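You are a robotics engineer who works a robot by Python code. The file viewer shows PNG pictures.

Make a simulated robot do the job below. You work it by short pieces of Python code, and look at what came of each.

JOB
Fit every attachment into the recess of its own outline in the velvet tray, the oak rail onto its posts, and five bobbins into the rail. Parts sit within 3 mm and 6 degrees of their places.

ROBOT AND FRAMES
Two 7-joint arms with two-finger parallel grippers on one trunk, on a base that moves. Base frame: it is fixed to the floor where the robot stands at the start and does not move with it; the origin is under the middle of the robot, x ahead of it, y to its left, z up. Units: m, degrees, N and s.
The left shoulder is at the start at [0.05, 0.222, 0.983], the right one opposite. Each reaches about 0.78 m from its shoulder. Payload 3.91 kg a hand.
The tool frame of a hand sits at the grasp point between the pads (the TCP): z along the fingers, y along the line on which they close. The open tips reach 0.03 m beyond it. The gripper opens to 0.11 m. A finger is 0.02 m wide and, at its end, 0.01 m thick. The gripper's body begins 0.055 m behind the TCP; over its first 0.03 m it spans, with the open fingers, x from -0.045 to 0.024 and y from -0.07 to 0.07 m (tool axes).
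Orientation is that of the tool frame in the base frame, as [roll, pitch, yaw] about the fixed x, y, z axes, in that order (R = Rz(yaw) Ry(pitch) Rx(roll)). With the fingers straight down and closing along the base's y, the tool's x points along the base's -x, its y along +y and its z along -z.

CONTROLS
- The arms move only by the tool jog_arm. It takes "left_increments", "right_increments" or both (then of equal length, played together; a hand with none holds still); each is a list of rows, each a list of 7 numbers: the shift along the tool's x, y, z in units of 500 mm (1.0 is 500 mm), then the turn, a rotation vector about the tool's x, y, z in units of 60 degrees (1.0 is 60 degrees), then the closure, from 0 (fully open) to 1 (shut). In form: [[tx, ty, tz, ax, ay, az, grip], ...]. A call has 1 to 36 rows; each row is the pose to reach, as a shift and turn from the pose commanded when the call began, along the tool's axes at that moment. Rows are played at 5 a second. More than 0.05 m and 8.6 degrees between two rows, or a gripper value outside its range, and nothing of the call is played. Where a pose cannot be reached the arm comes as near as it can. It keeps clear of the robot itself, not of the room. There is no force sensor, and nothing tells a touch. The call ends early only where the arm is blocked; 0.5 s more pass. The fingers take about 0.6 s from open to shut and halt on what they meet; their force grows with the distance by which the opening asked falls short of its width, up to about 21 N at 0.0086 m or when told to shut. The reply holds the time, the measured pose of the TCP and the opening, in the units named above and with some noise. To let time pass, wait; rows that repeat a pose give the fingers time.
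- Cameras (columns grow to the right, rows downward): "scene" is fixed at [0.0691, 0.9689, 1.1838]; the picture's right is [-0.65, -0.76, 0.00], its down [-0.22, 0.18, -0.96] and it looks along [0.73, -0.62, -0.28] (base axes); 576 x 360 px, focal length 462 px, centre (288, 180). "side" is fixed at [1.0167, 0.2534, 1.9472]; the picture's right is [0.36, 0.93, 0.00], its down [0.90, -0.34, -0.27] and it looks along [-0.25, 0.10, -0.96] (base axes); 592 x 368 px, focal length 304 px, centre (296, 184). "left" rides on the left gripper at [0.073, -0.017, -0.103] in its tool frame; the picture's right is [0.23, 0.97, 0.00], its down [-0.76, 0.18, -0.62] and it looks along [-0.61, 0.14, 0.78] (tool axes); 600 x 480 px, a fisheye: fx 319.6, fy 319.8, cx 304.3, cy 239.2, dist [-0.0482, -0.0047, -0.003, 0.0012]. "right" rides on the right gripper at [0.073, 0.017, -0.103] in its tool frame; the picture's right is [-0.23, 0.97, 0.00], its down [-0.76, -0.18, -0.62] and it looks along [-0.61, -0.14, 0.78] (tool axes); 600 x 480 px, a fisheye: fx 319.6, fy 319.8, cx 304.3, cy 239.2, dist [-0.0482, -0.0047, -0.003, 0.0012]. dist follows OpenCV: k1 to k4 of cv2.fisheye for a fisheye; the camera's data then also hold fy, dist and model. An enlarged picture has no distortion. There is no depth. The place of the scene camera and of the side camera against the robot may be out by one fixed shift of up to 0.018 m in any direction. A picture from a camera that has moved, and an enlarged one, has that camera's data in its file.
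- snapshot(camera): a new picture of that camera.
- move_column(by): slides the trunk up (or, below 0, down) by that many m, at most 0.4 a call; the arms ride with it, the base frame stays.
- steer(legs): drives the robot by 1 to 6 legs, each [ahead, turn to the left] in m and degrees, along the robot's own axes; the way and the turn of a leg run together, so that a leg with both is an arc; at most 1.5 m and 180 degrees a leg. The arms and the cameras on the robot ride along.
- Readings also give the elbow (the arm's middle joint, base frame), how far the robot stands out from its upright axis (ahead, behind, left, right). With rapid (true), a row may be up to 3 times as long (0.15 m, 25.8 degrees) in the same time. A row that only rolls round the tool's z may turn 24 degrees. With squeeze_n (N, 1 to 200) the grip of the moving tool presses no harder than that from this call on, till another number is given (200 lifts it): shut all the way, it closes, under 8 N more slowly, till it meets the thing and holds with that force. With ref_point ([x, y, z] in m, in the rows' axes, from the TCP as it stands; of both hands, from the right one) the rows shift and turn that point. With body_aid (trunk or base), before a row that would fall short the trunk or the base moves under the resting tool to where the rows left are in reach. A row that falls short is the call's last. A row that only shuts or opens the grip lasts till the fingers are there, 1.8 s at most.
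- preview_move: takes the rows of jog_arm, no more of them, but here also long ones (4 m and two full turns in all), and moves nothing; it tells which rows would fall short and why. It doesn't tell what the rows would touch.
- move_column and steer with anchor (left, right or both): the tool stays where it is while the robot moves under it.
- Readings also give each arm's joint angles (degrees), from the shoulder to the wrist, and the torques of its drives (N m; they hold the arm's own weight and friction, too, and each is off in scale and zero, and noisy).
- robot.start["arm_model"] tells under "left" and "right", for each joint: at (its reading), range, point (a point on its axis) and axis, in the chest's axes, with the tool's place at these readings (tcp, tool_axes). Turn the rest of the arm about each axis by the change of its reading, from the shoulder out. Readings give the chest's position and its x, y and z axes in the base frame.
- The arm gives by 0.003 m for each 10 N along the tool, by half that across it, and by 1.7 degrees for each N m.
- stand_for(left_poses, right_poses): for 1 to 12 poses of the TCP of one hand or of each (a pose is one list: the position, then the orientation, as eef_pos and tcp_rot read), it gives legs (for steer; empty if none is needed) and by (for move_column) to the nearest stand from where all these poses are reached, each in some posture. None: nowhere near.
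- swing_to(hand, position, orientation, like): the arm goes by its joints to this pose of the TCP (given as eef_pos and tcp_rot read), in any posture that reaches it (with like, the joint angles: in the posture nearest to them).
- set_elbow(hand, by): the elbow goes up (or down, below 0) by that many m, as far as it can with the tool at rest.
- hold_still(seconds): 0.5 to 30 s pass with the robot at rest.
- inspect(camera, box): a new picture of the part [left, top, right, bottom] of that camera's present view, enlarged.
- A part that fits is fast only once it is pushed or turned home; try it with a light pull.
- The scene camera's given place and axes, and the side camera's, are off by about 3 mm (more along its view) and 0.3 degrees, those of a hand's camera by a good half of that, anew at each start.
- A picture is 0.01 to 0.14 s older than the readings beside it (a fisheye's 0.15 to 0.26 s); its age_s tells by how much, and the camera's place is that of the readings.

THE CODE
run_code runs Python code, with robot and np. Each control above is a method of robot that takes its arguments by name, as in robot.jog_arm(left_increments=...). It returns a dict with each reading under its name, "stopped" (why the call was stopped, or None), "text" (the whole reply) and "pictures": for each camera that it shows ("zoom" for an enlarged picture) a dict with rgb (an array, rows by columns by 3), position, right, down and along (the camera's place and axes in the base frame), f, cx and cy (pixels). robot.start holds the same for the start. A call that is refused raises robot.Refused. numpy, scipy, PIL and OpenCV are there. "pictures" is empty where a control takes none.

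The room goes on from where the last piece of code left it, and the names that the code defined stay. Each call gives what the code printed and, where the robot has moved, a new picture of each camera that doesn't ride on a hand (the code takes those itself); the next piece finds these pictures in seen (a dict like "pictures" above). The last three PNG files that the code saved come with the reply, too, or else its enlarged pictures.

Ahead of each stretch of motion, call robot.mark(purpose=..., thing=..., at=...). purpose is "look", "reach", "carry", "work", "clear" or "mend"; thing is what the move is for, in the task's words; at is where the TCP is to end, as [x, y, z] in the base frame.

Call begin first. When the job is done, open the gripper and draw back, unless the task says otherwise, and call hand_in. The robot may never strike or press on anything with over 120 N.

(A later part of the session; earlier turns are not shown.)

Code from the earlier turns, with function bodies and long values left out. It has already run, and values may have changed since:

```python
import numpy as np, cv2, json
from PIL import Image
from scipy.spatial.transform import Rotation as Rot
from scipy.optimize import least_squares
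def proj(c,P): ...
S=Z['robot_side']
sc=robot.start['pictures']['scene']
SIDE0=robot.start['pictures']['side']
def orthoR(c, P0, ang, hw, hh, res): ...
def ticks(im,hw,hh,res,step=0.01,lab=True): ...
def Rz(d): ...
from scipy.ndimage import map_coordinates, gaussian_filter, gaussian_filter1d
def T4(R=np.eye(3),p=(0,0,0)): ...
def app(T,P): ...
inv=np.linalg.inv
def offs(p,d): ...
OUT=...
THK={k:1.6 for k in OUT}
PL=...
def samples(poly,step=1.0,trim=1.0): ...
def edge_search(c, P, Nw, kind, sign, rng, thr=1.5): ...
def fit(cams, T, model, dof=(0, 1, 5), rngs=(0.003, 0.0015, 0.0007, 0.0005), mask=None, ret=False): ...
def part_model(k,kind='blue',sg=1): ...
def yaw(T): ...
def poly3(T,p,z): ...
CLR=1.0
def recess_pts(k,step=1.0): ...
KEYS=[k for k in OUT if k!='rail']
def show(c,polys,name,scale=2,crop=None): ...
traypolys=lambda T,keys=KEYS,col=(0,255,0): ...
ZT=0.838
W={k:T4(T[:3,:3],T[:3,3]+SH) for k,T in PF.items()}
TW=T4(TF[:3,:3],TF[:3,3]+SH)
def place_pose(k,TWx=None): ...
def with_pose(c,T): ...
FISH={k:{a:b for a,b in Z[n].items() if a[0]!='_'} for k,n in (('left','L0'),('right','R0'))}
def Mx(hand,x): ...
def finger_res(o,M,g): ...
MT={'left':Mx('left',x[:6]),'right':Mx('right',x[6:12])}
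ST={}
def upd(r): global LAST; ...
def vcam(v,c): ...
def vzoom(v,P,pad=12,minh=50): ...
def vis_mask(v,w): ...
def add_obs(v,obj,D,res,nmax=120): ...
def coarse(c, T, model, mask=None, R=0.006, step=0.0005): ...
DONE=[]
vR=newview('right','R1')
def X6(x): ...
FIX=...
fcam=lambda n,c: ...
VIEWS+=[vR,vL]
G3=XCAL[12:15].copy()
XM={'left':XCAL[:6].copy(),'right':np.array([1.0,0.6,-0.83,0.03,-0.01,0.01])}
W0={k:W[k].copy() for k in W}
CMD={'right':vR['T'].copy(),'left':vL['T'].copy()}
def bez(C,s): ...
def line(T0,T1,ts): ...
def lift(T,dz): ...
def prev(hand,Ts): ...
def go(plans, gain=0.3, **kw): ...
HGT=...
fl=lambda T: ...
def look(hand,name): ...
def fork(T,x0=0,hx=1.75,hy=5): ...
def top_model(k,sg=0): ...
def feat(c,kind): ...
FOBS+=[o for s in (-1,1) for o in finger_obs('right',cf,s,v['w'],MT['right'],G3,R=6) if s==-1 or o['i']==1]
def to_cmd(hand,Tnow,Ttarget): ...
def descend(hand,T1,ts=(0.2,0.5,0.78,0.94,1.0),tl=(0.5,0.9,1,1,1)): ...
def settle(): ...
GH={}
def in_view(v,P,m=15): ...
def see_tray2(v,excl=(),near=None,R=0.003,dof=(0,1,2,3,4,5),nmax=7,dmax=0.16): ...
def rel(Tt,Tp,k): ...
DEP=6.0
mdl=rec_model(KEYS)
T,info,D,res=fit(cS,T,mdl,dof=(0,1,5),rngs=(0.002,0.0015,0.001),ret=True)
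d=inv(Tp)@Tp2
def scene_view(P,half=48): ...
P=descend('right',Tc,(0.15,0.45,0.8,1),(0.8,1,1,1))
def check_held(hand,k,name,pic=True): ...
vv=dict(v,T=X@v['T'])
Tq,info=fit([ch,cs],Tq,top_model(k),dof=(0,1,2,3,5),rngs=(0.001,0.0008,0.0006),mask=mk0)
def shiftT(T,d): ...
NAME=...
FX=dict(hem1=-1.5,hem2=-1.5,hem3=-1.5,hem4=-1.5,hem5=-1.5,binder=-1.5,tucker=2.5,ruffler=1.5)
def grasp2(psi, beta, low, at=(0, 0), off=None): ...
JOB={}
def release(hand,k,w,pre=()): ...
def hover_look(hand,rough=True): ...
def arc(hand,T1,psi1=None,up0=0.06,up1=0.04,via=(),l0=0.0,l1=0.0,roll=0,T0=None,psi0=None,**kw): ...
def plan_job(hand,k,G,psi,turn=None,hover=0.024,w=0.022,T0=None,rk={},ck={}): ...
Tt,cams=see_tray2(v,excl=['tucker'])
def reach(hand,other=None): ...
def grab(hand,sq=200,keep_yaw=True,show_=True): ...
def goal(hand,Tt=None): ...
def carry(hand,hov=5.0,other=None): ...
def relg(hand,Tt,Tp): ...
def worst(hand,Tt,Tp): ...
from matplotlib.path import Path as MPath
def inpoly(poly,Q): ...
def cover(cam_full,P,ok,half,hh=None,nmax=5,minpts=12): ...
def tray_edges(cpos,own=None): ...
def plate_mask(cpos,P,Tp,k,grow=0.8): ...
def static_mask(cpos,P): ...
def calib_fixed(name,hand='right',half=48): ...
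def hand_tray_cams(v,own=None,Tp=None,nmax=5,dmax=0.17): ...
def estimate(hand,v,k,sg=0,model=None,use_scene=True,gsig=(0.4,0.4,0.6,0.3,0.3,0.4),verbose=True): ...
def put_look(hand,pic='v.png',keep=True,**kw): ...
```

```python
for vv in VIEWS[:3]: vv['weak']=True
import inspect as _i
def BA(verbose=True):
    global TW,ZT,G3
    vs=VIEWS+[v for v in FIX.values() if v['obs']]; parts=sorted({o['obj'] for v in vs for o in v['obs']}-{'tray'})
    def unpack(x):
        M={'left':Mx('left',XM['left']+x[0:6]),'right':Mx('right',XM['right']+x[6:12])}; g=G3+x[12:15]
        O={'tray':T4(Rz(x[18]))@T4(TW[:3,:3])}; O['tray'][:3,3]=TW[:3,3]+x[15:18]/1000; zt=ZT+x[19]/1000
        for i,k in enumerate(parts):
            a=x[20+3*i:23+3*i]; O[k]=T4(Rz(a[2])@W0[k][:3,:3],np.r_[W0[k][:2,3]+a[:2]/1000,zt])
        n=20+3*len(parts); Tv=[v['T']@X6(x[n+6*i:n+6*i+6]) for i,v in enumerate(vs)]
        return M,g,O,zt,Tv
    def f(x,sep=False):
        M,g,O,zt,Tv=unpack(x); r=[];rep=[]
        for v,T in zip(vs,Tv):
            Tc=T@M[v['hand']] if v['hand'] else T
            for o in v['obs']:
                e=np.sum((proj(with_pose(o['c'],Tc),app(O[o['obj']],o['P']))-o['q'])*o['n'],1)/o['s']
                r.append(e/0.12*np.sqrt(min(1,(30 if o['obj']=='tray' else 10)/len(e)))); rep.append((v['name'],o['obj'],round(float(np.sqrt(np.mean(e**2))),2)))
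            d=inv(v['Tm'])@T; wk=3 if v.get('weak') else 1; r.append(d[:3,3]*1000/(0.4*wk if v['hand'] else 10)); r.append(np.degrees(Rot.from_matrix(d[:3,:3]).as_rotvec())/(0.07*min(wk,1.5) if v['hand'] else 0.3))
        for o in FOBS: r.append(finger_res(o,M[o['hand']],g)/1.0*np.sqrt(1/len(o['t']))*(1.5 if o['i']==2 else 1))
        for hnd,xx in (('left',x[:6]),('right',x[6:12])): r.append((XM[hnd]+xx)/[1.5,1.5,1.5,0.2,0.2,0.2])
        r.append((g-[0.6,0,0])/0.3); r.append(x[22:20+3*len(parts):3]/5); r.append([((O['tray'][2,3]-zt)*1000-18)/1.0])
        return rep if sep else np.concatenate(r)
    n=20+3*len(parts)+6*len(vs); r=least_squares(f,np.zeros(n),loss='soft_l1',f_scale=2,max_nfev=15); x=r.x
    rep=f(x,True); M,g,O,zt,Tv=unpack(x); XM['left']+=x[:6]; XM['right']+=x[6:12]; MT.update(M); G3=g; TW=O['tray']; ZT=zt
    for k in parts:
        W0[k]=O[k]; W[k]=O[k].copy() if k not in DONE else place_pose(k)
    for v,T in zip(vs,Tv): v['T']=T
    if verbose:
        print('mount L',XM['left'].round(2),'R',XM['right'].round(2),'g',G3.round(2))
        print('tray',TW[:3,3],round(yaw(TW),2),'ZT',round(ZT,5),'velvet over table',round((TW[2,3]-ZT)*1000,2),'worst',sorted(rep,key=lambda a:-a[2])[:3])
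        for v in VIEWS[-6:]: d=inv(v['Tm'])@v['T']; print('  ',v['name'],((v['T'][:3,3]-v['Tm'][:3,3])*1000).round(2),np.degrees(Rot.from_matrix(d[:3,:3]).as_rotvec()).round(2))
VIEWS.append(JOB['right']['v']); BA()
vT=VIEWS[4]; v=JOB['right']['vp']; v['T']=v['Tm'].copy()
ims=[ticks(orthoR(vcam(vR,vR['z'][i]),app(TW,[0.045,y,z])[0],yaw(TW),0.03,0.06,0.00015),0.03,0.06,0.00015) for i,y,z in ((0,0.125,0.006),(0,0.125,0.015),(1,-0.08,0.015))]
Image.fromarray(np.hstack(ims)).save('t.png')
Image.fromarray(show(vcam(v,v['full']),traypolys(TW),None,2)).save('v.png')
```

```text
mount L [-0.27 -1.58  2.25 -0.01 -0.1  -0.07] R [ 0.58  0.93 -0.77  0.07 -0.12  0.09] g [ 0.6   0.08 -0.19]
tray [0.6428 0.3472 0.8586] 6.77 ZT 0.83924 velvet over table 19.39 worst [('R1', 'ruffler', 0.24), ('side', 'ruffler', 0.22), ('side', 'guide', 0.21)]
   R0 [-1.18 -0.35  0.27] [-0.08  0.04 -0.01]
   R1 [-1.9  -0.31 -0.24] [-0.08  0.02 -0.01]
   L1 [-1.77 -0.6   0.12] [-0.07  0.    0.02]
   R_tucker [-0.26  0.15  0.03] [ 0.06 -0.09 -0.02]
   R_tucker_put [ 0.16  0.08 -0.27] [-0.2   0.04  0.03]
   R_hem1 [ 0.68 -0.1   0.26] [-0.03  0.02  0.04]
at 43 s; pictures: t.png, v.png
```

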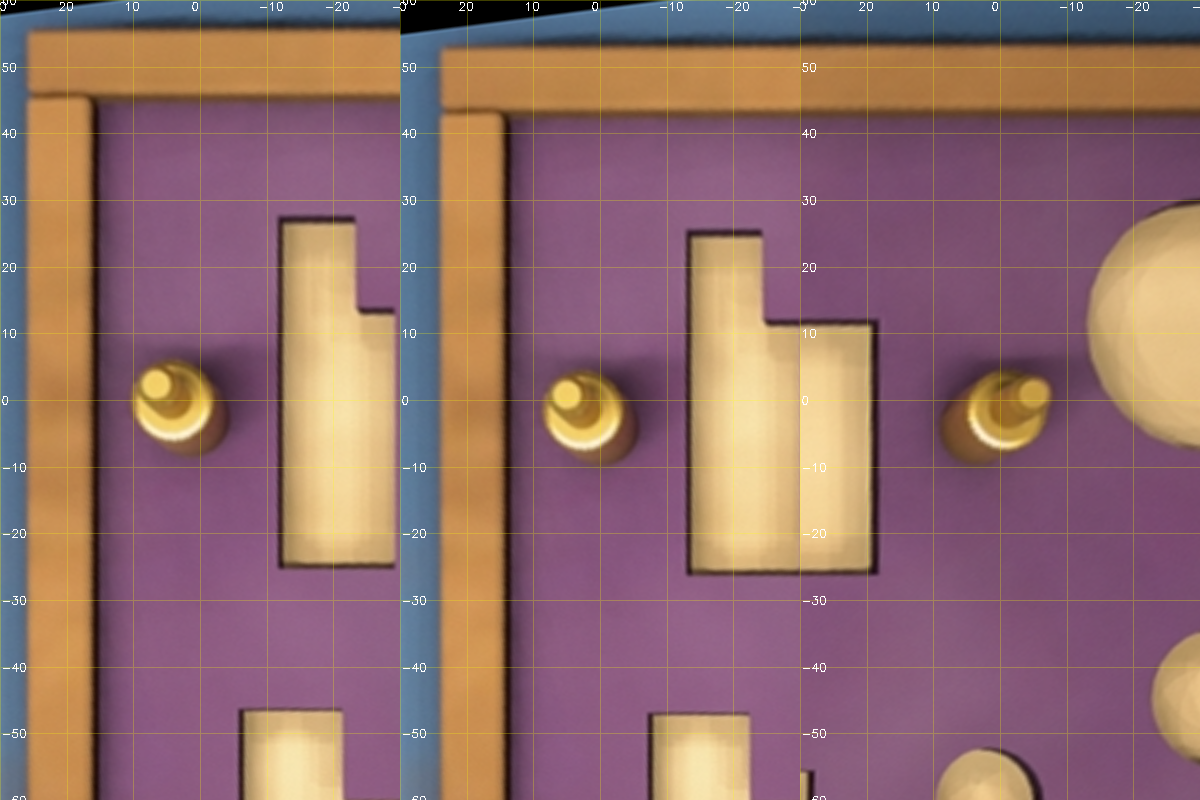

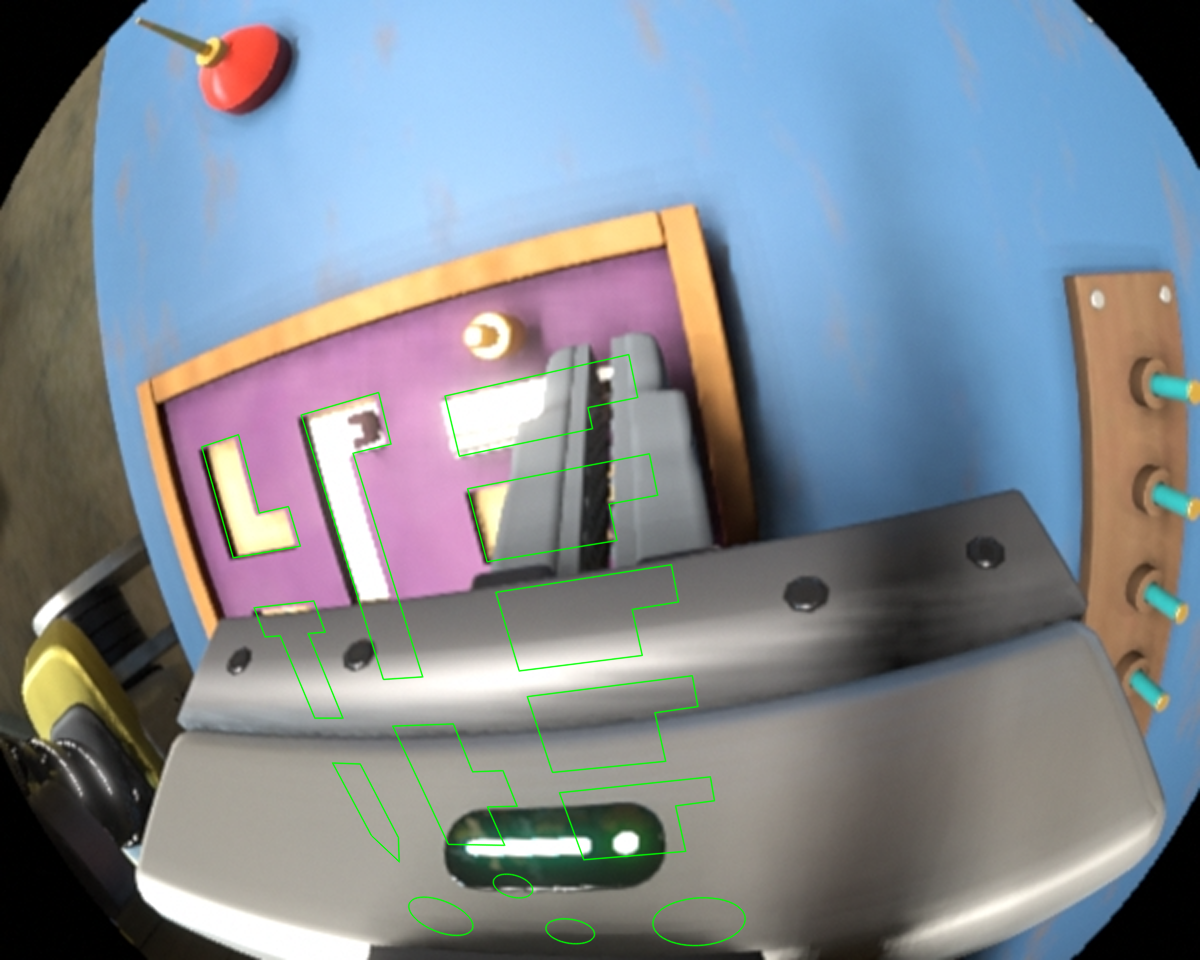

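```python
def tray_coarse(v,tc,R=0.004):
    best=(-1e9,None); data=[]
    for c,P,N,S in tc:
        i=np.linspace(0,len(P)-1,min(len(P),120)).astype(int); data.append((vcam(v,c),feat(c,'green'),app(TW,P[i]),N[i]@TW[:3,:3].T,S[i]))
    for dz in (-0.001,0,0.001):
      for dx in np.arange(-R,R+1e-9,0.0005):
        for dy in np.arange(-R,R+1e-9,0.0005):
            s=0
            for c,F,P,N,S in data:
                ab=proj(c,np.vstack([P+N*0.0004,P-N*0.0004])+[dx,dy,dz])-0.5; g=map_coordinates(F,[ab[:,1],ab[:,0]],order=1,mode='nearest'); s+=np.sum(np.tanh((g[:len(P)]-g[len(P):])*S/20))
            if s>best[0]: best=(s,np.array([dx,dy,dz]))
    return -best[1]
def estimate(hand,v,k,sg=0,model=None,use_scene=True,gsig=(0.4,0.4,0.6,0.3,0.3,0.4),verbose=True):
    Tm=v['Tm']; G0=GH[k]; Tp=v['T']@inv(G0); tc=hand_tray_cams(v,k if k in KEYS else None,Tp if k in KEYS else None,nmax=6,dmax=0.2)
    ch=vzoom(v,np.vstack([poly3(Tp,OUT[k],0),poly3(Tp,OUT[k],min(HGT[k],15))]),pad=10); cs=scene_view(poly3(Tp,OUT[k],2).mean(0)) if use_scene else None
    model=model or top_model(k,sg); x=np.zeros(12); x[:3]=Tm[:3,:3].T@tray_coarse(v,tc)*1000
    def state(x): T=Tm@X6(x[:6]); return T,T@inv(G0)@X6(x[6:])
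    for it,rng in enumerate((0.001,0.0007,0.001,0.0007,0.0005)):
        T,Tp=state(x); v['T']=T; mk=vis_mask(v,v['w']); OB=[]
        for c,P,N,S in tc:
            cc=vcam(v,c); q,n2,s_,ok=edge_search(cc,app(TW,P),N@TW[:3,:3].T,'green',S,min(rng,0.001 if it==0 else 0.0007)); OB.append(('tray',c,app(TW,P)[ok],q[ok],n2[ok],s_[ok],len(P)))
        for nm,c in (('hand',vcam(v,ch)),('scene',cs)):
            if c is None or (nm=='scene' and it<2): continue
            P,N,kd,s=model(c,Tp); Pw=app(Tp,P); q,n2,s_,ok=edge_search(c,Pw,N@Tp[:3,:3].T,kd,s,min(rng,0.0009)); m_=mk(c,Pw)&static_mask(c['position'],Pw)
            if k in KEYS:   # hidden under the velvet edge
                o=app(inv(TW),c['position'])[0]*1000; Q=app(inv(TW),Pw)*1000; t=(0-o[2])/(Q[:,2]-o[2]); m_&=(Q[:,2]>0)|inpoly(offs(OUT[k],CLR-0.5)+PL[k],o[:2]+(Q[:,:2]-o[:2])*t[:,None])
            ok&=m_; OB.append((nm,c,P[ok],q[ok],n2[ok],s_[ok],int(m_.sum())))
        def f(x,sep=False):
            T,Tp=state(x); R=[]
            for nm,c,P,q,n2,s_,_ in OB:
                if not len(P): R.append(np.zeros(0)); continue
                cc=c if nm=='scene' else with_pose(c,T@MT[hand]); e=np.sum((proj(cc,P if nm=='tray' else app(Tp,P))-q)*n2,1)/(s_ if nm!='scene' else c['f']/np.linalg.norm(c['position']-Tp[:3,3])/1000); R.append(e)
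            if sep: return R
            sc_=max(0.12,rng*150); out=[np.sign(e)*np.sqrt(np.log1p((e/sc_)**2))*np.sqrt(min(1,25/max(1,len(e)))) for e in R]
            return np.concatenate(out+[x[:3]/1.0,x[3:6]/0.1,x[6:]/np.array(gsig)])
        r=least_squares(f,x); x=r.x
    T,Tp=state(x); v['T']=T; R=f(x,True); v['obs']=[]
    for o,e in zip(OB,R):
        i=np.where(np.abs(e)<0.3)[0]
        if o[0]=='tray' and len(i)>8: i=i[np.linspace(0,len(i)-1,min(60,len(i))).astype(int)]; v['obs'].append(dict(obj='tray',c={a:o[1][a] for a in ('f','cx','cy')},P=app(inv(TW),o[2][i]),q=o[3][i],n=o[4][i],s=o[5][i]))
    if verbose: print(' vs reading',((T[:3,3]-Tm[:3,3])*1000).round(1),x[3:6].round(2),'slip',x[6:].round(2),' '.join('%s:%d/%d'%(o[0],np.sum(np.abs(e)<0.25),o[6]) for o,e in zip(OB,R)))
    return Tp,vcam(v,ch),cs
def put_look(hand,pic='v.png',keep=True,**kw):
    J=JOB[hand]; k=J['k']; v=look(hand,hand[0].upper()+'_'+k+'_put'); Tp,c,cs=estimate(hand,v,k,**kw)
    print(' rel',relg(hand,TW,Tp),'corners',worst(hand,TW,Tp),'torq',LAST[hand+'_joint torques'][:4]); J.update(vp=v,Tp=Tp,cp=c)
    if keep: GH[k]=inv(Tp)@v['T']
    if pic:
        cs=cs or scene_view(poly3(Tp,OUT[k],2).mean(0)); pol=[(poly3(Tp,OUT[k],THK[k]),(255,0,0))]+traypolys(TW)
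        Image.fromarray(np.hstack([show(c,pol,None,1),show(cs,pol[:1]+traypolys(TW,[k] if k in KEYS else []),None,600/360)[:,180:780]])).save(pic)
put_look('right',keep=False)
```

```text
vs reading [ 0.2  0.7 -2.3] [ 0.11 -0.02 -0.05] slip [-0.44  0.   -0.7   0.24  0.09 -0.19] tray:178/179 tray:16/20 hand:52/54 scene:40/111
 rel (array([ 1.08,  0.07, 10.37]), array([ 0.5 ,  0.17, -0.13])) corners (array([ 1.05,  0.07, 10.3 ]), array([ 1.09,  0.18, 10.56])) torq [12.99, 0.87, 6.06, -3.26]
at 43 s; pictures: v.png
```

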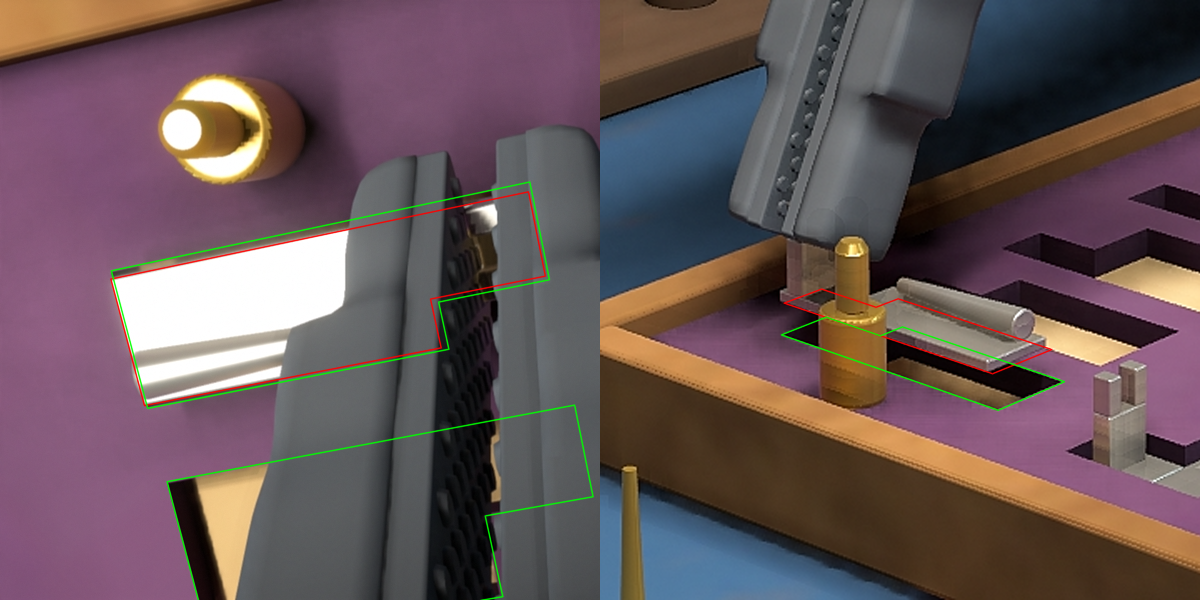

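```python
def both_model(k):
    P,N,I=samples(OUT[k])
    def m(c,T):
        o=app(inv(T),c['position'])[0]*1000; face=np.sum((o[:2]-P)*N,1)/np.linalg.norm(o[:2]-P,axis=1)>0.15
        PP=np.vstack([np.c_[P,np.full(len(P),THK[k])],np.c_[P,np.zeros(len(P))][face]]); NN=np.vstack([N,N[face]])
        return PP/1000,np.c_[NN,np.zeros(len(NN))],'lum',0
    return m
def estimate(hand,v,k,sg=0,model=None,smodel=None,use_scene=True,gsig=(0.4,0.4,0.6,0.3,0.3,0.4),verbose=True,srange=2.6):
    Tm=v['Tm']; G0=GH[k]; Tp=v['T']@inv(G0); tc=hand_tray_cams(v,k if k in KEYS else None,Tp if k in KEYS else None,nmax=6,dmax=0.2)
    ch=vzoom(v,np.vstack([poly3(Tp,OUT[k],0),poly3(Tp,OUT[k],min(HGT[k],15))]),pad=10); cs=scene_view(poly3(Tp,OUT[k],2).mean(0)) if use_scene else None
    model=model or top_model(k,sg); smodel=smodel or both_model(k); x=np.zeros(12); x[:3]=Tm[:3,:3].T@tray_coarse(v,tc)*1000
    def state(x): T=Tm@X6(x[:6]); return T,T@inv(G0)@X6(x[6:])
    def pmask(c,Pw,mk):
        m_=mk(c,Pw)&static_mask(c['position'],Pw)
        if k in KEYS:
            o=app(inv(TW),c['position'])[0]*1000; Q=app(inv(TW),Pw)*1000; t=(0-o[2])/(Q[:,2]-o[2]); m_&=(Q[:,2]>0)|inpoly(offs(OUT[k],CLR-0.5)+PL[k],o[:2]+(Q[:,:2]-o[:2])*t[:,None])
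        return m_
    note=''
    for it,rng in enumerate((0.001,0.0007,0.0006,0.0005,0.0005)):
        T,Tp=state(x); v['T']=T; mk=vis_mask(v,v['w']); OB=[]
        if it==2 and cs is not None:
            P,N,kd,s=smodel(cs,Tp); m_=pmask(cs,app(Tp,P),mk)
            if m_.sum()>15:
                d=poly3(Tp,OUT[k],0).mean(0)-(T@MT[hand])[:3,3]; d/=-np.linalg.norm(d); F=feat(cs,kd); Gm=np.hypot(*np.gradient(F)); ss=np.arange(-srange,srange+.01,0.2); sc_=[]
                for s_ in ss: uv=proj(cs,app(Tp,P[m_])+d*s_/1000)-0.5; sc_.append(np.mean(np.tanh(map_coordinates(Gm,[uv[:,1],uv[:,0]],order=1,mode='nearest')/12))-0.004*s_**2)
                s_=ss[int(np.argmax(sc_))]; x[6:9]+=Tp[:3,:3].T@d*s_; T,Tp=state(x); note='ray %.1f'%s_
        for c,P,N,S in tc:
            cc=vcam(v,c); q,n2,s_,ok=edge_search(cc,app(TW,P),N@TW[:3,:3].T,'green',S,0.001 if it==0 else 0.0007); OB.append(('tray',c,app(TW,P)[ok],q[ok],n2[ok],s_[ok],len(P)))
        for nm,c in (('hand',vcam(v,ch)),('scene',cs)):
            if c is None or (nm=='scene' and it<2): continue
            P,N,kd,s=(model if nm=='hand' else smodel)(c,Tp); Pw=app(Tp,P); q,n2,s_,ok=edge_search(c,Pw,N@Tp[:3,:3].T,kd,s,min(rng,0.0009) if nm=='hand' else 0.0001); m_=pmask(c,Pw,mk)
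            ok&=m_; OB.append((nm,c,P[ok],q[ok],n2[ok],s_[ok],int(m_.sum())))
        def f(x,sep=False):
            T,Tp=state(x); R=[]
            for nm,c,P,q,n2,s_,_ in OB:
                if not len(P): R.append(np.zeros(0)); continue
                cc=c if nm=='scene' else with_pose(c,T@MT[hand]); e=np.sum((proj(cc,P if nm=='tray' else app(Tp,P))-q)*n2,1)/(s_ if nm!='scene' else c['f']/np.linalg.norm(c['position']-Tp[:3,3])/1000); R.append(e)
            if sep: return R
            sc_=0.15; out=[np.sign(e)*np.sqrt(np.log1p((e/sc_)**2))*np.sqrt(min(1,25/max(1,len(e)))) for e in R]
            return np.concatenate(out+[x[:3]/1.0,x[3:6]/0.1,x[6:]/np.array(gsig)])
        r=least_squares(f,x); x=r.x
    T,Tp=state(x); v['T']=T; R=f(x,True); v['obs']=[]
    for o,e in zip(OB,R):
        i=np.where(np.abs(e)<0.3)[0]
        if o[0]=='tray' and len(i)>8: i=i[np.linspace(0,len(i)-1,min(60,len(i))).astype(int)]; v['obs'].append(dict(obj='tray',c={a:o[1][a] for a in ('f','cx','cy')},P=app(inv(TW),o[2][i]),q=o[3][i],n=o[4][i],s=o[5][i]))
    if verbose: print(' vs reading',((T[:3,3]-Tm[:3,3])*1000).round(1),x[3:6].round(2),'slip',x[6:].round(2),note,' '.join('%s:%d/%d'%(o[0],np.sum(np.abs(e)<0.25),o[6]) for o,e in zip(OB,R)))
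    return Tp,vcam(v,ch),cs
put_look('right',keep=False)
```

```text
vs reading [ 0.3  0.8 -1.6] [-0.05 -0.06 -0.12] slip [ 0.11  0.12  0.74 -0.16 -0.06 -0.01] ray 1.4 tray:178/179 tray:16/20 hand:40/54 scene:97/158
 rel (array([ 1.89,  0.32, 12.56]), array([ 0.06, -0.15,  0.04])) corners (array([ 1.89,  0.29, 12.43]), array([ 1.9 ,  0.33, 12.58])) torq [12.99, 0.87, 6.06, -3.26]
at 43 s; pictures: v.png
```

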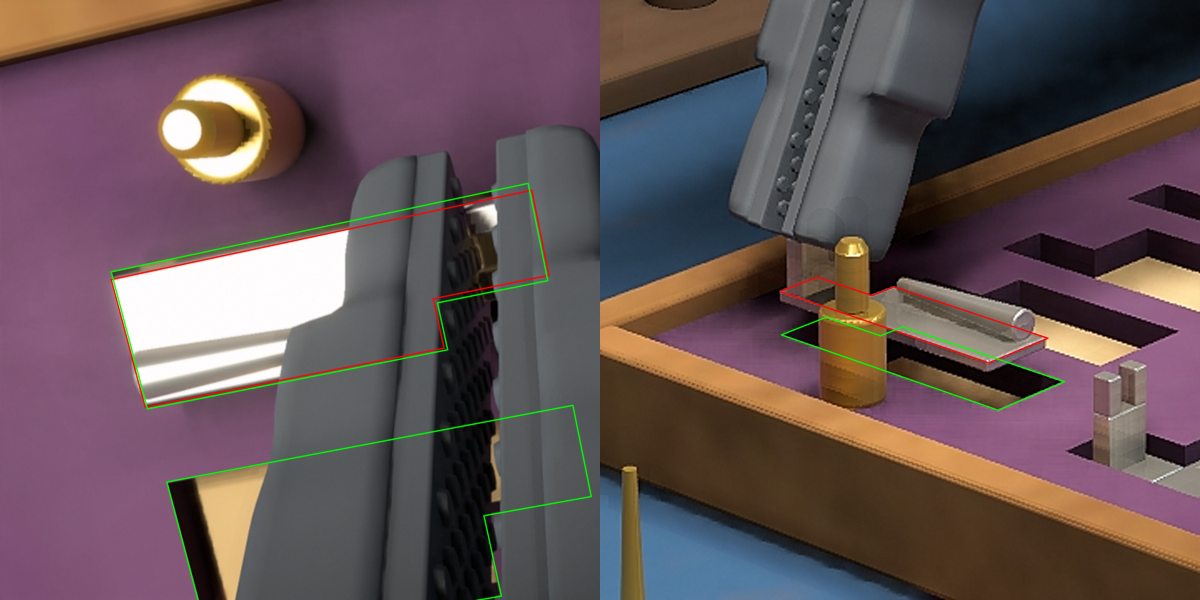

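```python
def enter(hand,z=5.0,fix_rot=0.45,gain=1.0,purpose=None):
    J=JOB[hand]; k=J['k']; v=J['vp']; Tp=J['Tp']; GH[k]=inv(Tp)@v['T']; g=lift(goal(hand),z/1000); cen=np.r_[OUT[k].mean(0),0]/1000
    rv=Rot.from_matrix(g[:3,:3]@Tp[:3,:3].T).as_rotvec(); rv=np.where(np.abs(np.degrees(rv))>np.array([0.8,0.8,fix_rot]),rv,0)
    if len(OUT[k])>20: rv[2]=0
    R=Rot.from_rotvec(rv).as_matrix(); Tn=T4(R@Tp[:3,:3],app(g,cen)[0]-R@Tp[:3,:3]@cen)
    Tc=to_cmd(hand,v['T'],Tn@GH[k]); Tc[:2,3]=CMD[hand][:2,3]+gain*(Tc[:2,3]-CMD[hand][:2,3]); d=(Tc[:3,3]-CMD[hand][:3,3])*1000; print('move',d.round(2),np.degrees(rv).round(2))
    if purpose: robot.mark(purpose=purpose,thing=NAME[k],at=fl(Tc))
    P=descend(hand,Tc,(0.25,0.6,0.88,1),(0.6,1,1,1)) if abs(d[2])>2.5 else descend(hand,Tc,(0.3,1),(0.8,1)); go({hand:(P,[1.0]*len(P))}); settle()
def seat(hand,over=0.8,lat=0.5):
    J=JOB[hand]; k=J['k']; cen=np.r_[OUT[k].mean(0),0]/1000; e=(app(J['Tp'],cen)[0]-app(goal(hand),cen)[0])
    Tc=CMD[hand].copy(); Tc[:3,3]-=e*[lat,lat,1]+[0,0,over/1000]; robot.mark(purpose='work',thing=NAME[k],at=fl(Tc))
    P=line(CMD[hand],Tc,(0.35,0.8,1)); go({hand:(P,[1.0]*3)}); settle()
enter('right'); put_look('right',keep=False,srange=1.2)
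```

```text
move [-1.85 -0.53 -7.51] [0. 0. 0.]
  right t=44.3 err [ 1.4 -0.6 -0.1] [0.31 0.04 0.  ] w 0.0038 q [ 108   22 -108  101  -79   51    8] elb [0.75 0.09 1.13] cz 1.0504
 vs reading [-0.6 -0.1 -0. ] [-0.01 -0.06 -0.03] slip [ 0.04 -0.    0.19 -0.15 -0.05 -0.1 ] ray 0.4 tray:175/176 tray:48/54 hand:38/54 scene:56/95
 rel (array([-0.06, -0.6 ,  4.62]), array([-0.07, -0.14, -0.11])) corners (array([-0.08, -0.61,  4.49]), array([-0.05, -0.51,  4.63])) torq [13.16, 0.81, 6.2, -3.15]
at 45 s; pictures: scene, side, v.png
```

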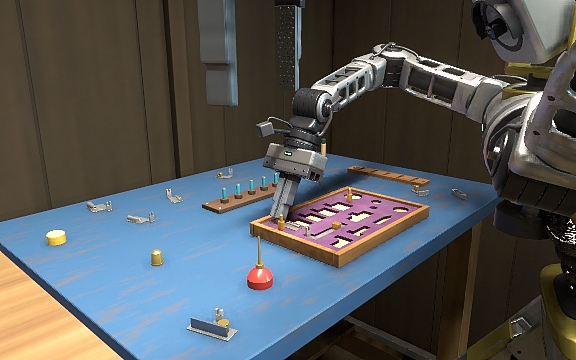

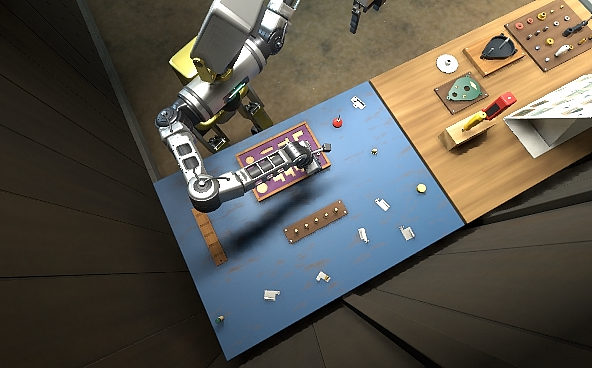

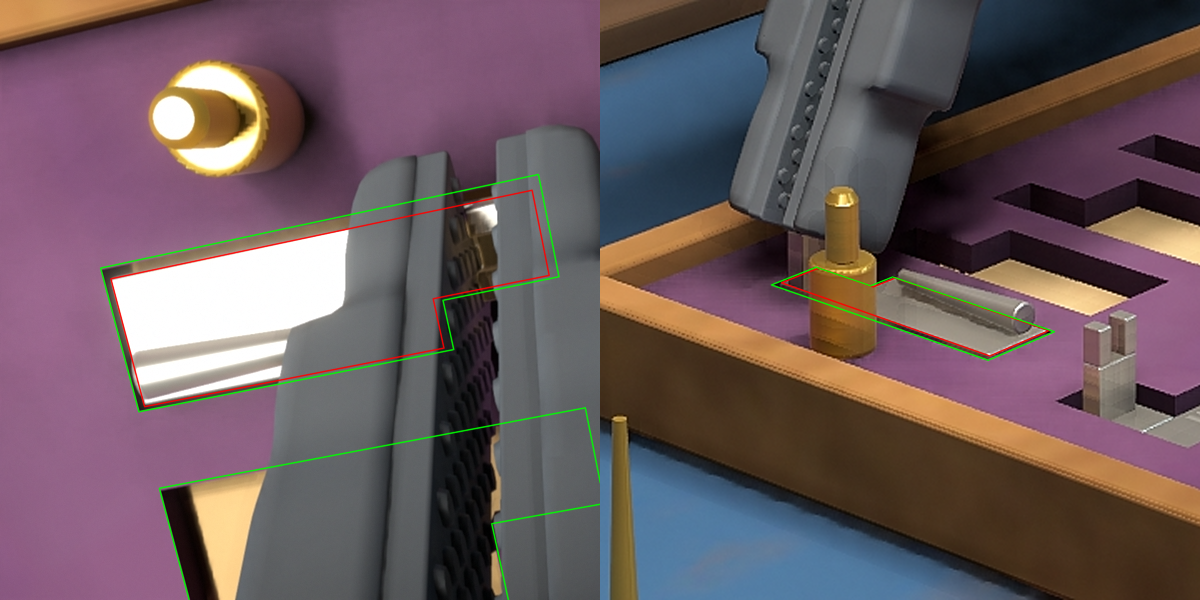

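```python
def low_corner(k): return (app(GH[k],[[0.01,0,0.03],[-0.01,0,0.03]])[:,2].min()*1000).round(2)
print('corner over plate bottom',low_corner('hem1'))
J=JOB['right']; e=J['Tp'][:3,3]-goal('right')[:3,3]; T0=CMD['right'].copy(); T0[:3,3]-=e*[0.5,0.5,1]
robot.mark(purpose='work',thing=NAME['hem1'],at=fl(T0))
go({'right':(line(CMD['right'],lift(T0,-0.0045),(0.25,0.5,0.8,1,1)),[1.0]*5)},squeeze_n=200); settle()
put_look('right',keep=False,srange=1.2,pic='g.png')
go({'right':(line(CMD['right'],lift(T0,0.0028),(0.5,0.85,1)),[1.0]*3)}); settle()
put_look('right',keep=False,srange=1.2)
```

```text
corner over plate bottom 8.17
  right t=45.9 err [ 0.8 -1.1  5.2] [ 0.42 -0.04 -0.14] w 0.0037 q [ 107   22 -108  101  -80   50    8] elb [0.75 0.09 1.13] cz 1.0505
 vs reading [-0.2 -0.4 -0.1] [-0.08 -0.   -0.09] slip [ 0.43 -0.06  1.47 -0.14  0.17 -0.02] ray 1.2 tray:173/174 tray:45/54 hand:39/54 scene:14/41
 rel (array([ 0.56, -0.38,  2.04]), array([ 0.16, -0.1 , -0.12])) corners (array([ 0.53, -0.38,  1.93]), array([ 0.57, -0.28,  2.06])) torq [8.97, -0.09, 3.23, -2.32]
  right t=47.3 err [ 2.2 -0.4  0.3] [0.11 0.01 0.  ] w 0.0037 q [ 107   21 -108  101  -80   50    8] elb [0.75 0.09 1.13] cz 1.0503
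 vs reading [-1.3  0.3 -0.2] [-0.06 -0.01  0.01] slip [-0.03 -0.03  0.37  0.04 -0.04  0.06] ray 0.6 tray:174/176 tray:47/56 hand:38/54 scene:10/45
 rel (array([-0.24, -0.37,  2.87]), array([ 0.07, -0.14,  0.02])) corners (array([-0.24, -0.38,  2.74]), array([-0.23, -0.37,  2.88])) torq [12.71, 1.33, 6.06, -3.31]
at 48 s; pictures: scene, side, g.png, v.png
```

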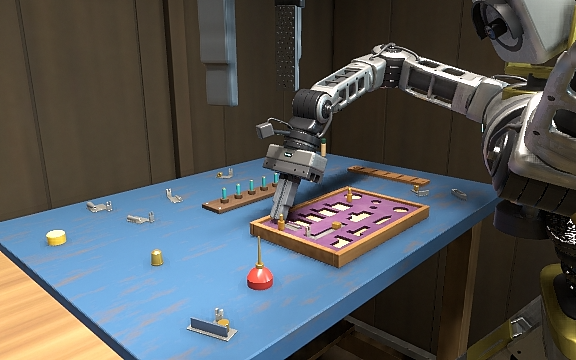

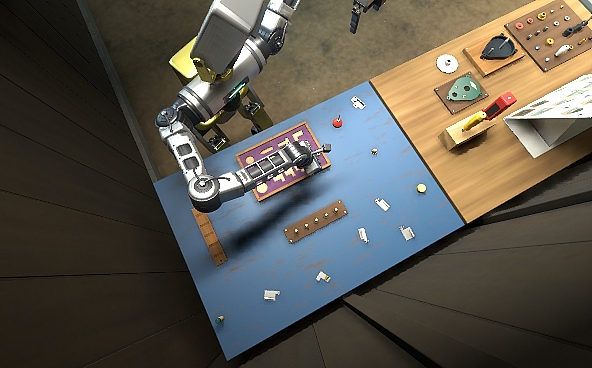

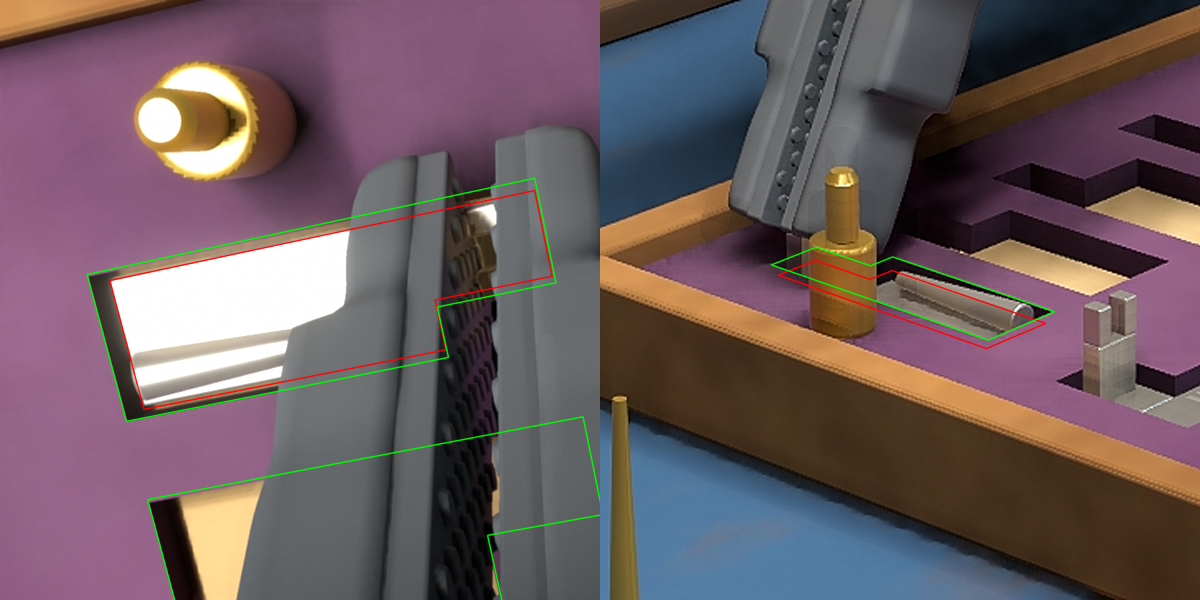

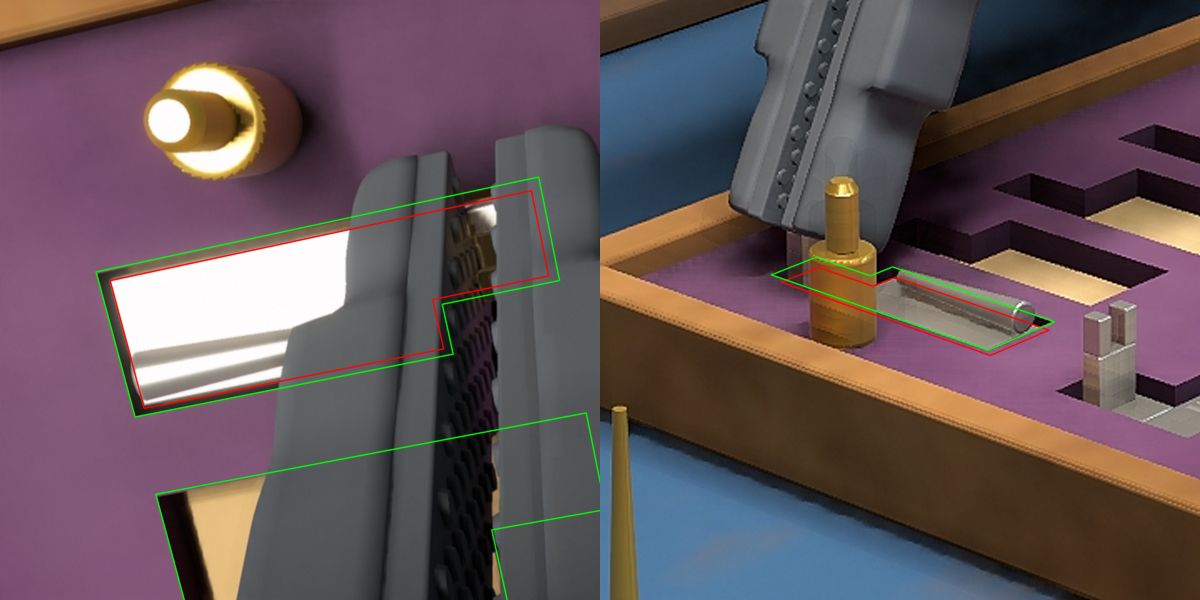

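```python
go({'right':(line(CMD['right'],lift(T0,-0.0003),(0.6,1)),[1.0]*2)})
release('right','hem1',0.012)
G=grasp2(-90,18,10,(FX['hem4'],0),off=7); plan_job('right','hem4',G,-23.6,w=0.016,rk=dict(l0=0.035))
```

```text
right t=48.5 err [0.6 0.7 1.1] [ 0.13 -0.17 -0.08] w 0.0037 q [ 107   21 -108  101  -80   50    8] elb [0.75 0.09 1.13] cz 1.0504
  right t=49.0 err [ 0.3 -1.1 -0.4] [ 0.13 -0.17 -0.08] w 0.0124 q [ 107   21 -108  102  -80   50    9] elb [0.75 0.09 1.13] cz 1.0503
reach 16 [-6, 27, 50, 56, 85, 87, 88, 88, 45, 85, 80, 74, 65, 37, 18, 11]
carry 15 [13, 40, 55, 65, 71, 75, 77, 78, 78, 51, 48, 50, 52, 32, 24] at put [22]
every row is in reach
at 49 s; pictures: scene, side
```

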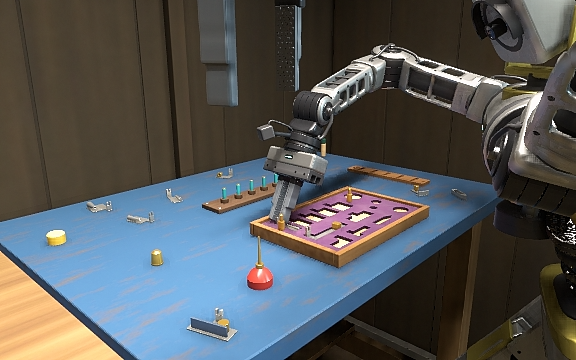

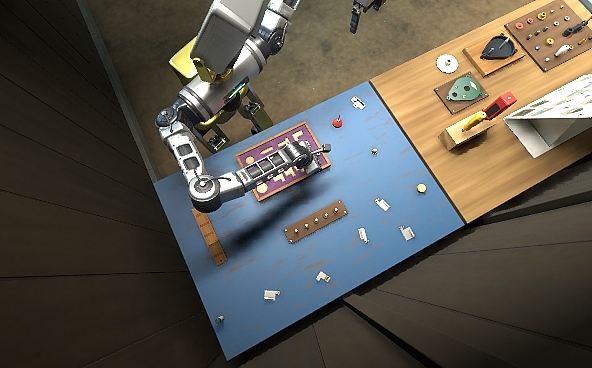

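```python
def hover_look(hand,add=True):
    J=JOB[hand]; k=J['k']; v=look(hand,hand[0].upper()+'_'+k); mk=vis_mask(v,v['w'])
    c=vcam(v,vzoom(v,np.vstack([poly3(W[k],OUT[k],0),poly3(W[k],OUT[k],min(20,HGT[k]))]),pad=8))
    T=coarse(c,W[k],part_model(k),mk,0.004); T,info=fit(c,T,part_model(k),dof=(0,1),rngs=(0.001,0.0007),mask=mk); print(' silhouette',((T[:3,3]-W[k][:3,3])*1000).round(2),info)
    T2,info,D,res=fit(c,T,top_model(k),dof=(0,1),rngs=(0.0006,0.0005),mask=mk,ret=True); print(' top',((T2[:3,3]-W[k][:3,3])*1000).round(2),info); add_obs(v,k,D,res,60)
    J.update(v=v,T=T2,c=c); pol=[(poly3(T2,OUT[k],THK[k]),(255,0,0))]+(fork(T2,FX[k],2) if k in FX else [])
    J['im']=show(c,pol,None,0.9); Image.fromarray(J['im']).save('g.png')
    assert np.linalg.norm(T2[:3,3]-T[:3,3])<0.0008 and np.mean(np.abs(res)<0.3)>0.55 and len(res)>30,'hover fit doubtful'
    if add: VIEWS.append(v)
def grab2(hand,sq=200,wexp=None):
    grab(hand,sq,show_=False); J=JOB[hand]; k=J['k']
    Image.fromarray(np.hstack([J['im'],show(J['c2'],[(poly3(J['T3'],OUT[k],THK[k]),(255,0,0))],None,0.9)])).save('g.png')
    if wexp: assert abs(J['v2']['w']-wexp)<0.0012,'opening unexpected'
reach('right'); hover_look('right'); grab2('right',14,0.0038); print('corner',low_corner('hem4')); carry('right'); put_look('right',keep=False)
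```

```text
right t=52.7 err [ 1.6 -0.9  0.6] [-0.01  0.22 -0.22] w 0.0165 q [  99   28 -110   33  -88   79 -124] elb [0.77 0.06 1.09] cz 1.0515
 silhouette [ 1.4  -2.01  0.  ] n=120 inl=95% med=0.03mm
 top [ 2.01 -2.12  0.  ] n=128 inl=78% med=0.06mm
move [  0.7  -0.5 -24.7] 0.35
  right t=55.5 err [ 1.  -0.4  1.3] [-0.09  0.26 -0.05] w 0.0036 q [  97   28 -110   34  -88   76 -123] elb [0.77 0.06 1.08] cz 1.0515
in hand vs plan [-0.1  -0.77 -0.61] [-0.2  -0.11  0.24] n=90 inl=79% med=0.06mm w 0.0041
corner 10.64
  right t=59.4 err [ 0.9 -0.2  1. ] [ 0.   -0.02 -0.15] w 0.0041 q [ 112    9 -111   88  -66   93    2] elb [0.73 0.15 1.16] cz 1.0503
 vs reading [-0.9  1.1 -0.9] [-0.12 -0.01 -0.06] slip [ 0.23  0.59  0.16  0.03  0.11 -0.29] ray 0.8 tray:249/366 tray:223/289 tray:178/188 tray:104/108 tray:44/62 tray:44/44 hand:86/94 scene:179/241
 rel (array([ 0.88,  0.81, 10.71]), array([ 0.05,  0.06, -0.33])) corners (array([ 0.73,  0.79, 10.7 ]), array([ 0.91,  1.09, 10.77])) torq [13.33, 2.1, 4.98, -3.86]
at 60 s; pictures: scene, side, g.png, v.png
```

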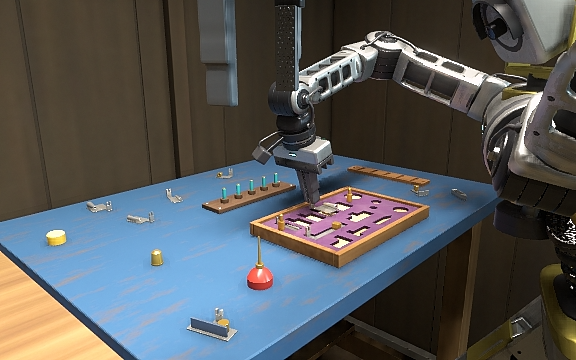

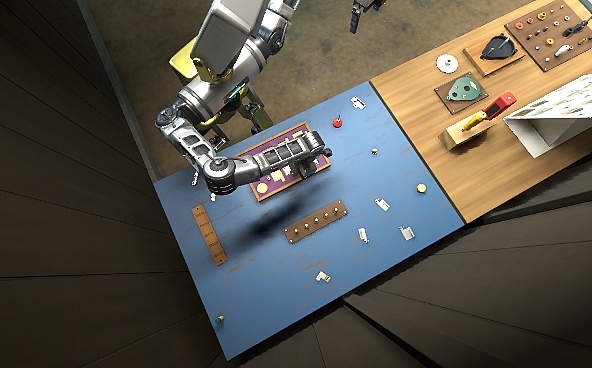

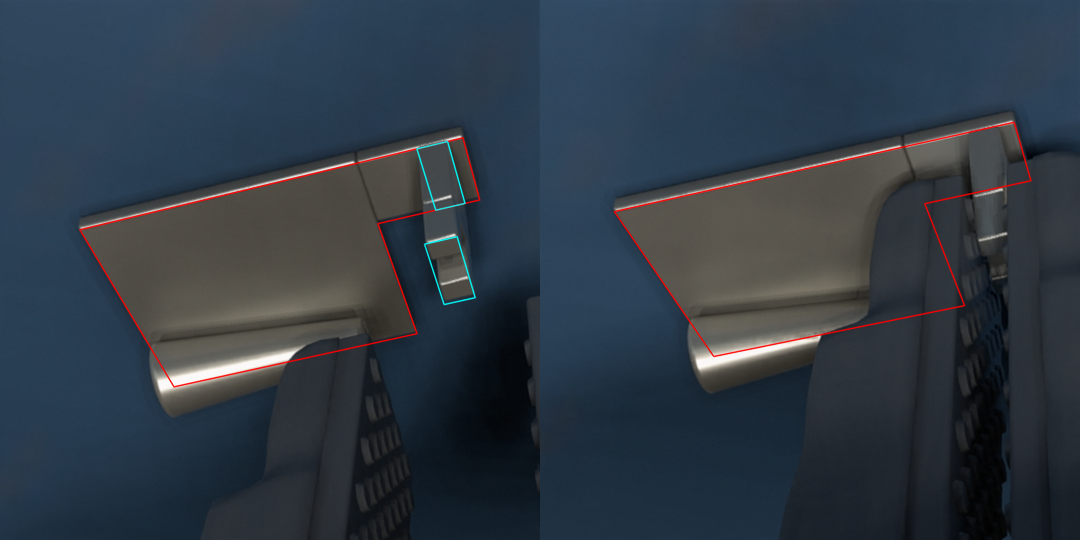

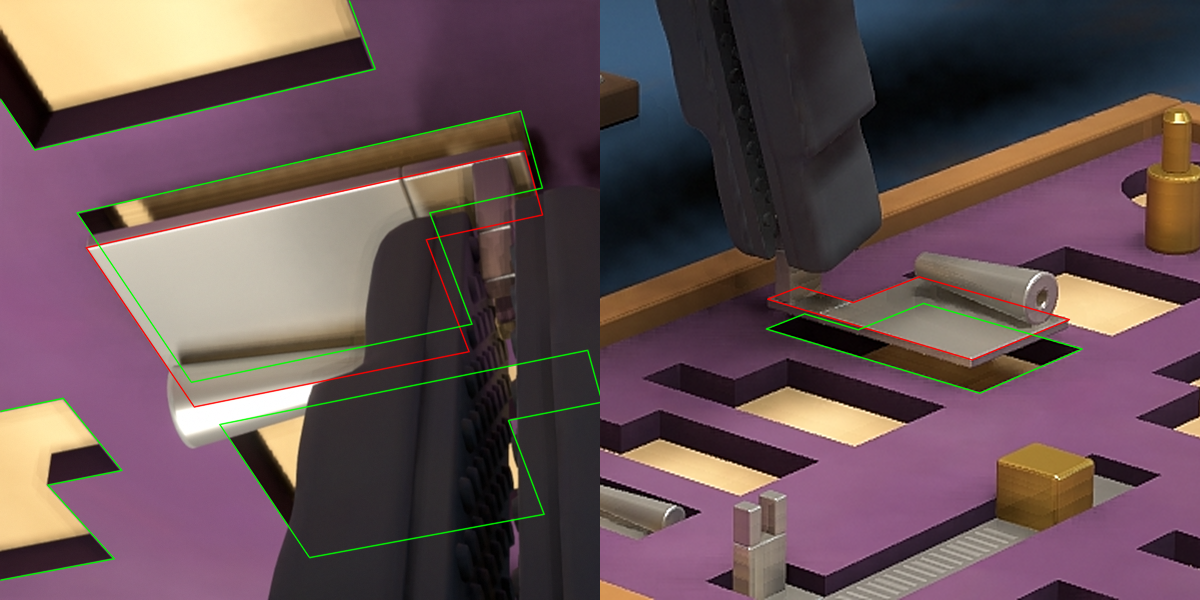

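```python
def entered(hand):
    lo,hi=worst(hand,TW,JOB[hand]['Tp']); return hi[2]<5.65 and max(np.abs(lo[:2]).max(),np.abs(hi[:2]).max())<1.15
def seat(hand,over=0.6,lat=0.6):
    J=JOB[hand]; k=J['k']; cen=np.r_[OUT[k].mean(0),0]/1000; e=(app(J['Tp'],cen)[0]-app(goal(hand),cen)[0])
    Tc=CMD[hand].copy(); Tc[:3,3]-=e*[lat,lat,1]+[0,0,over/1000]; robot.mark(purpose='work',thing=NAME[k],at=fl(Tc))
    P=line(CMD[hand],Tc,(0.35,0.8,1)); go({hand:(P,[1.0]*3)})
def finish(hand,w,**kw):
    k=JOB[hand]['k']; enter(hand); put_look(hand,keep=False,srange=1.0,**kw)
    if entered(hand): seat(hand); release(hand,k,w); return True
    print('NOT ENTERED'); return False
VIEWS.append(JOB['right']['vp'])
if finish('right',0.012):
    G=grasp2(-90,-28,10,(FX['binder'],0)); plan_job('right','binder',G,-145,w=0.016)
```

```text
move [-0.71 -1.01 -5.72] [0. 0. 0.]
  right t=60.8 err [0.1 0.3 1.7] [ 0.2   0.   -0.15] w 0.0041 q [ 112    9 -111   88  -66   92    3] elb [0.73 0.15 1.15] cz 1.0503
 vs reading [-0.   0.9 -0.2] [-0.07 -0.06 -0.01] slip [-0.18 -0.07 -0.1   0.02 -0.08  0.11] ray -0.4 tray:262/351 tray:232/281 tray:170/179 tray:103/107 tray:52/56 tray:28/45 hand:87/95 scene:110/241
 rel (array([-0.16,  1.23,  6.38]), array([ 0.18, -0.04, -0.26])) corners (array([-0.28,  1.22,  6.26]), array([-0.14,  1.45,  6.4 ])) torq [12.44, 1.86, 4.71, -3.16]
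NOT ENTERED
at 61 s; pictures: scene, side, v.png
```

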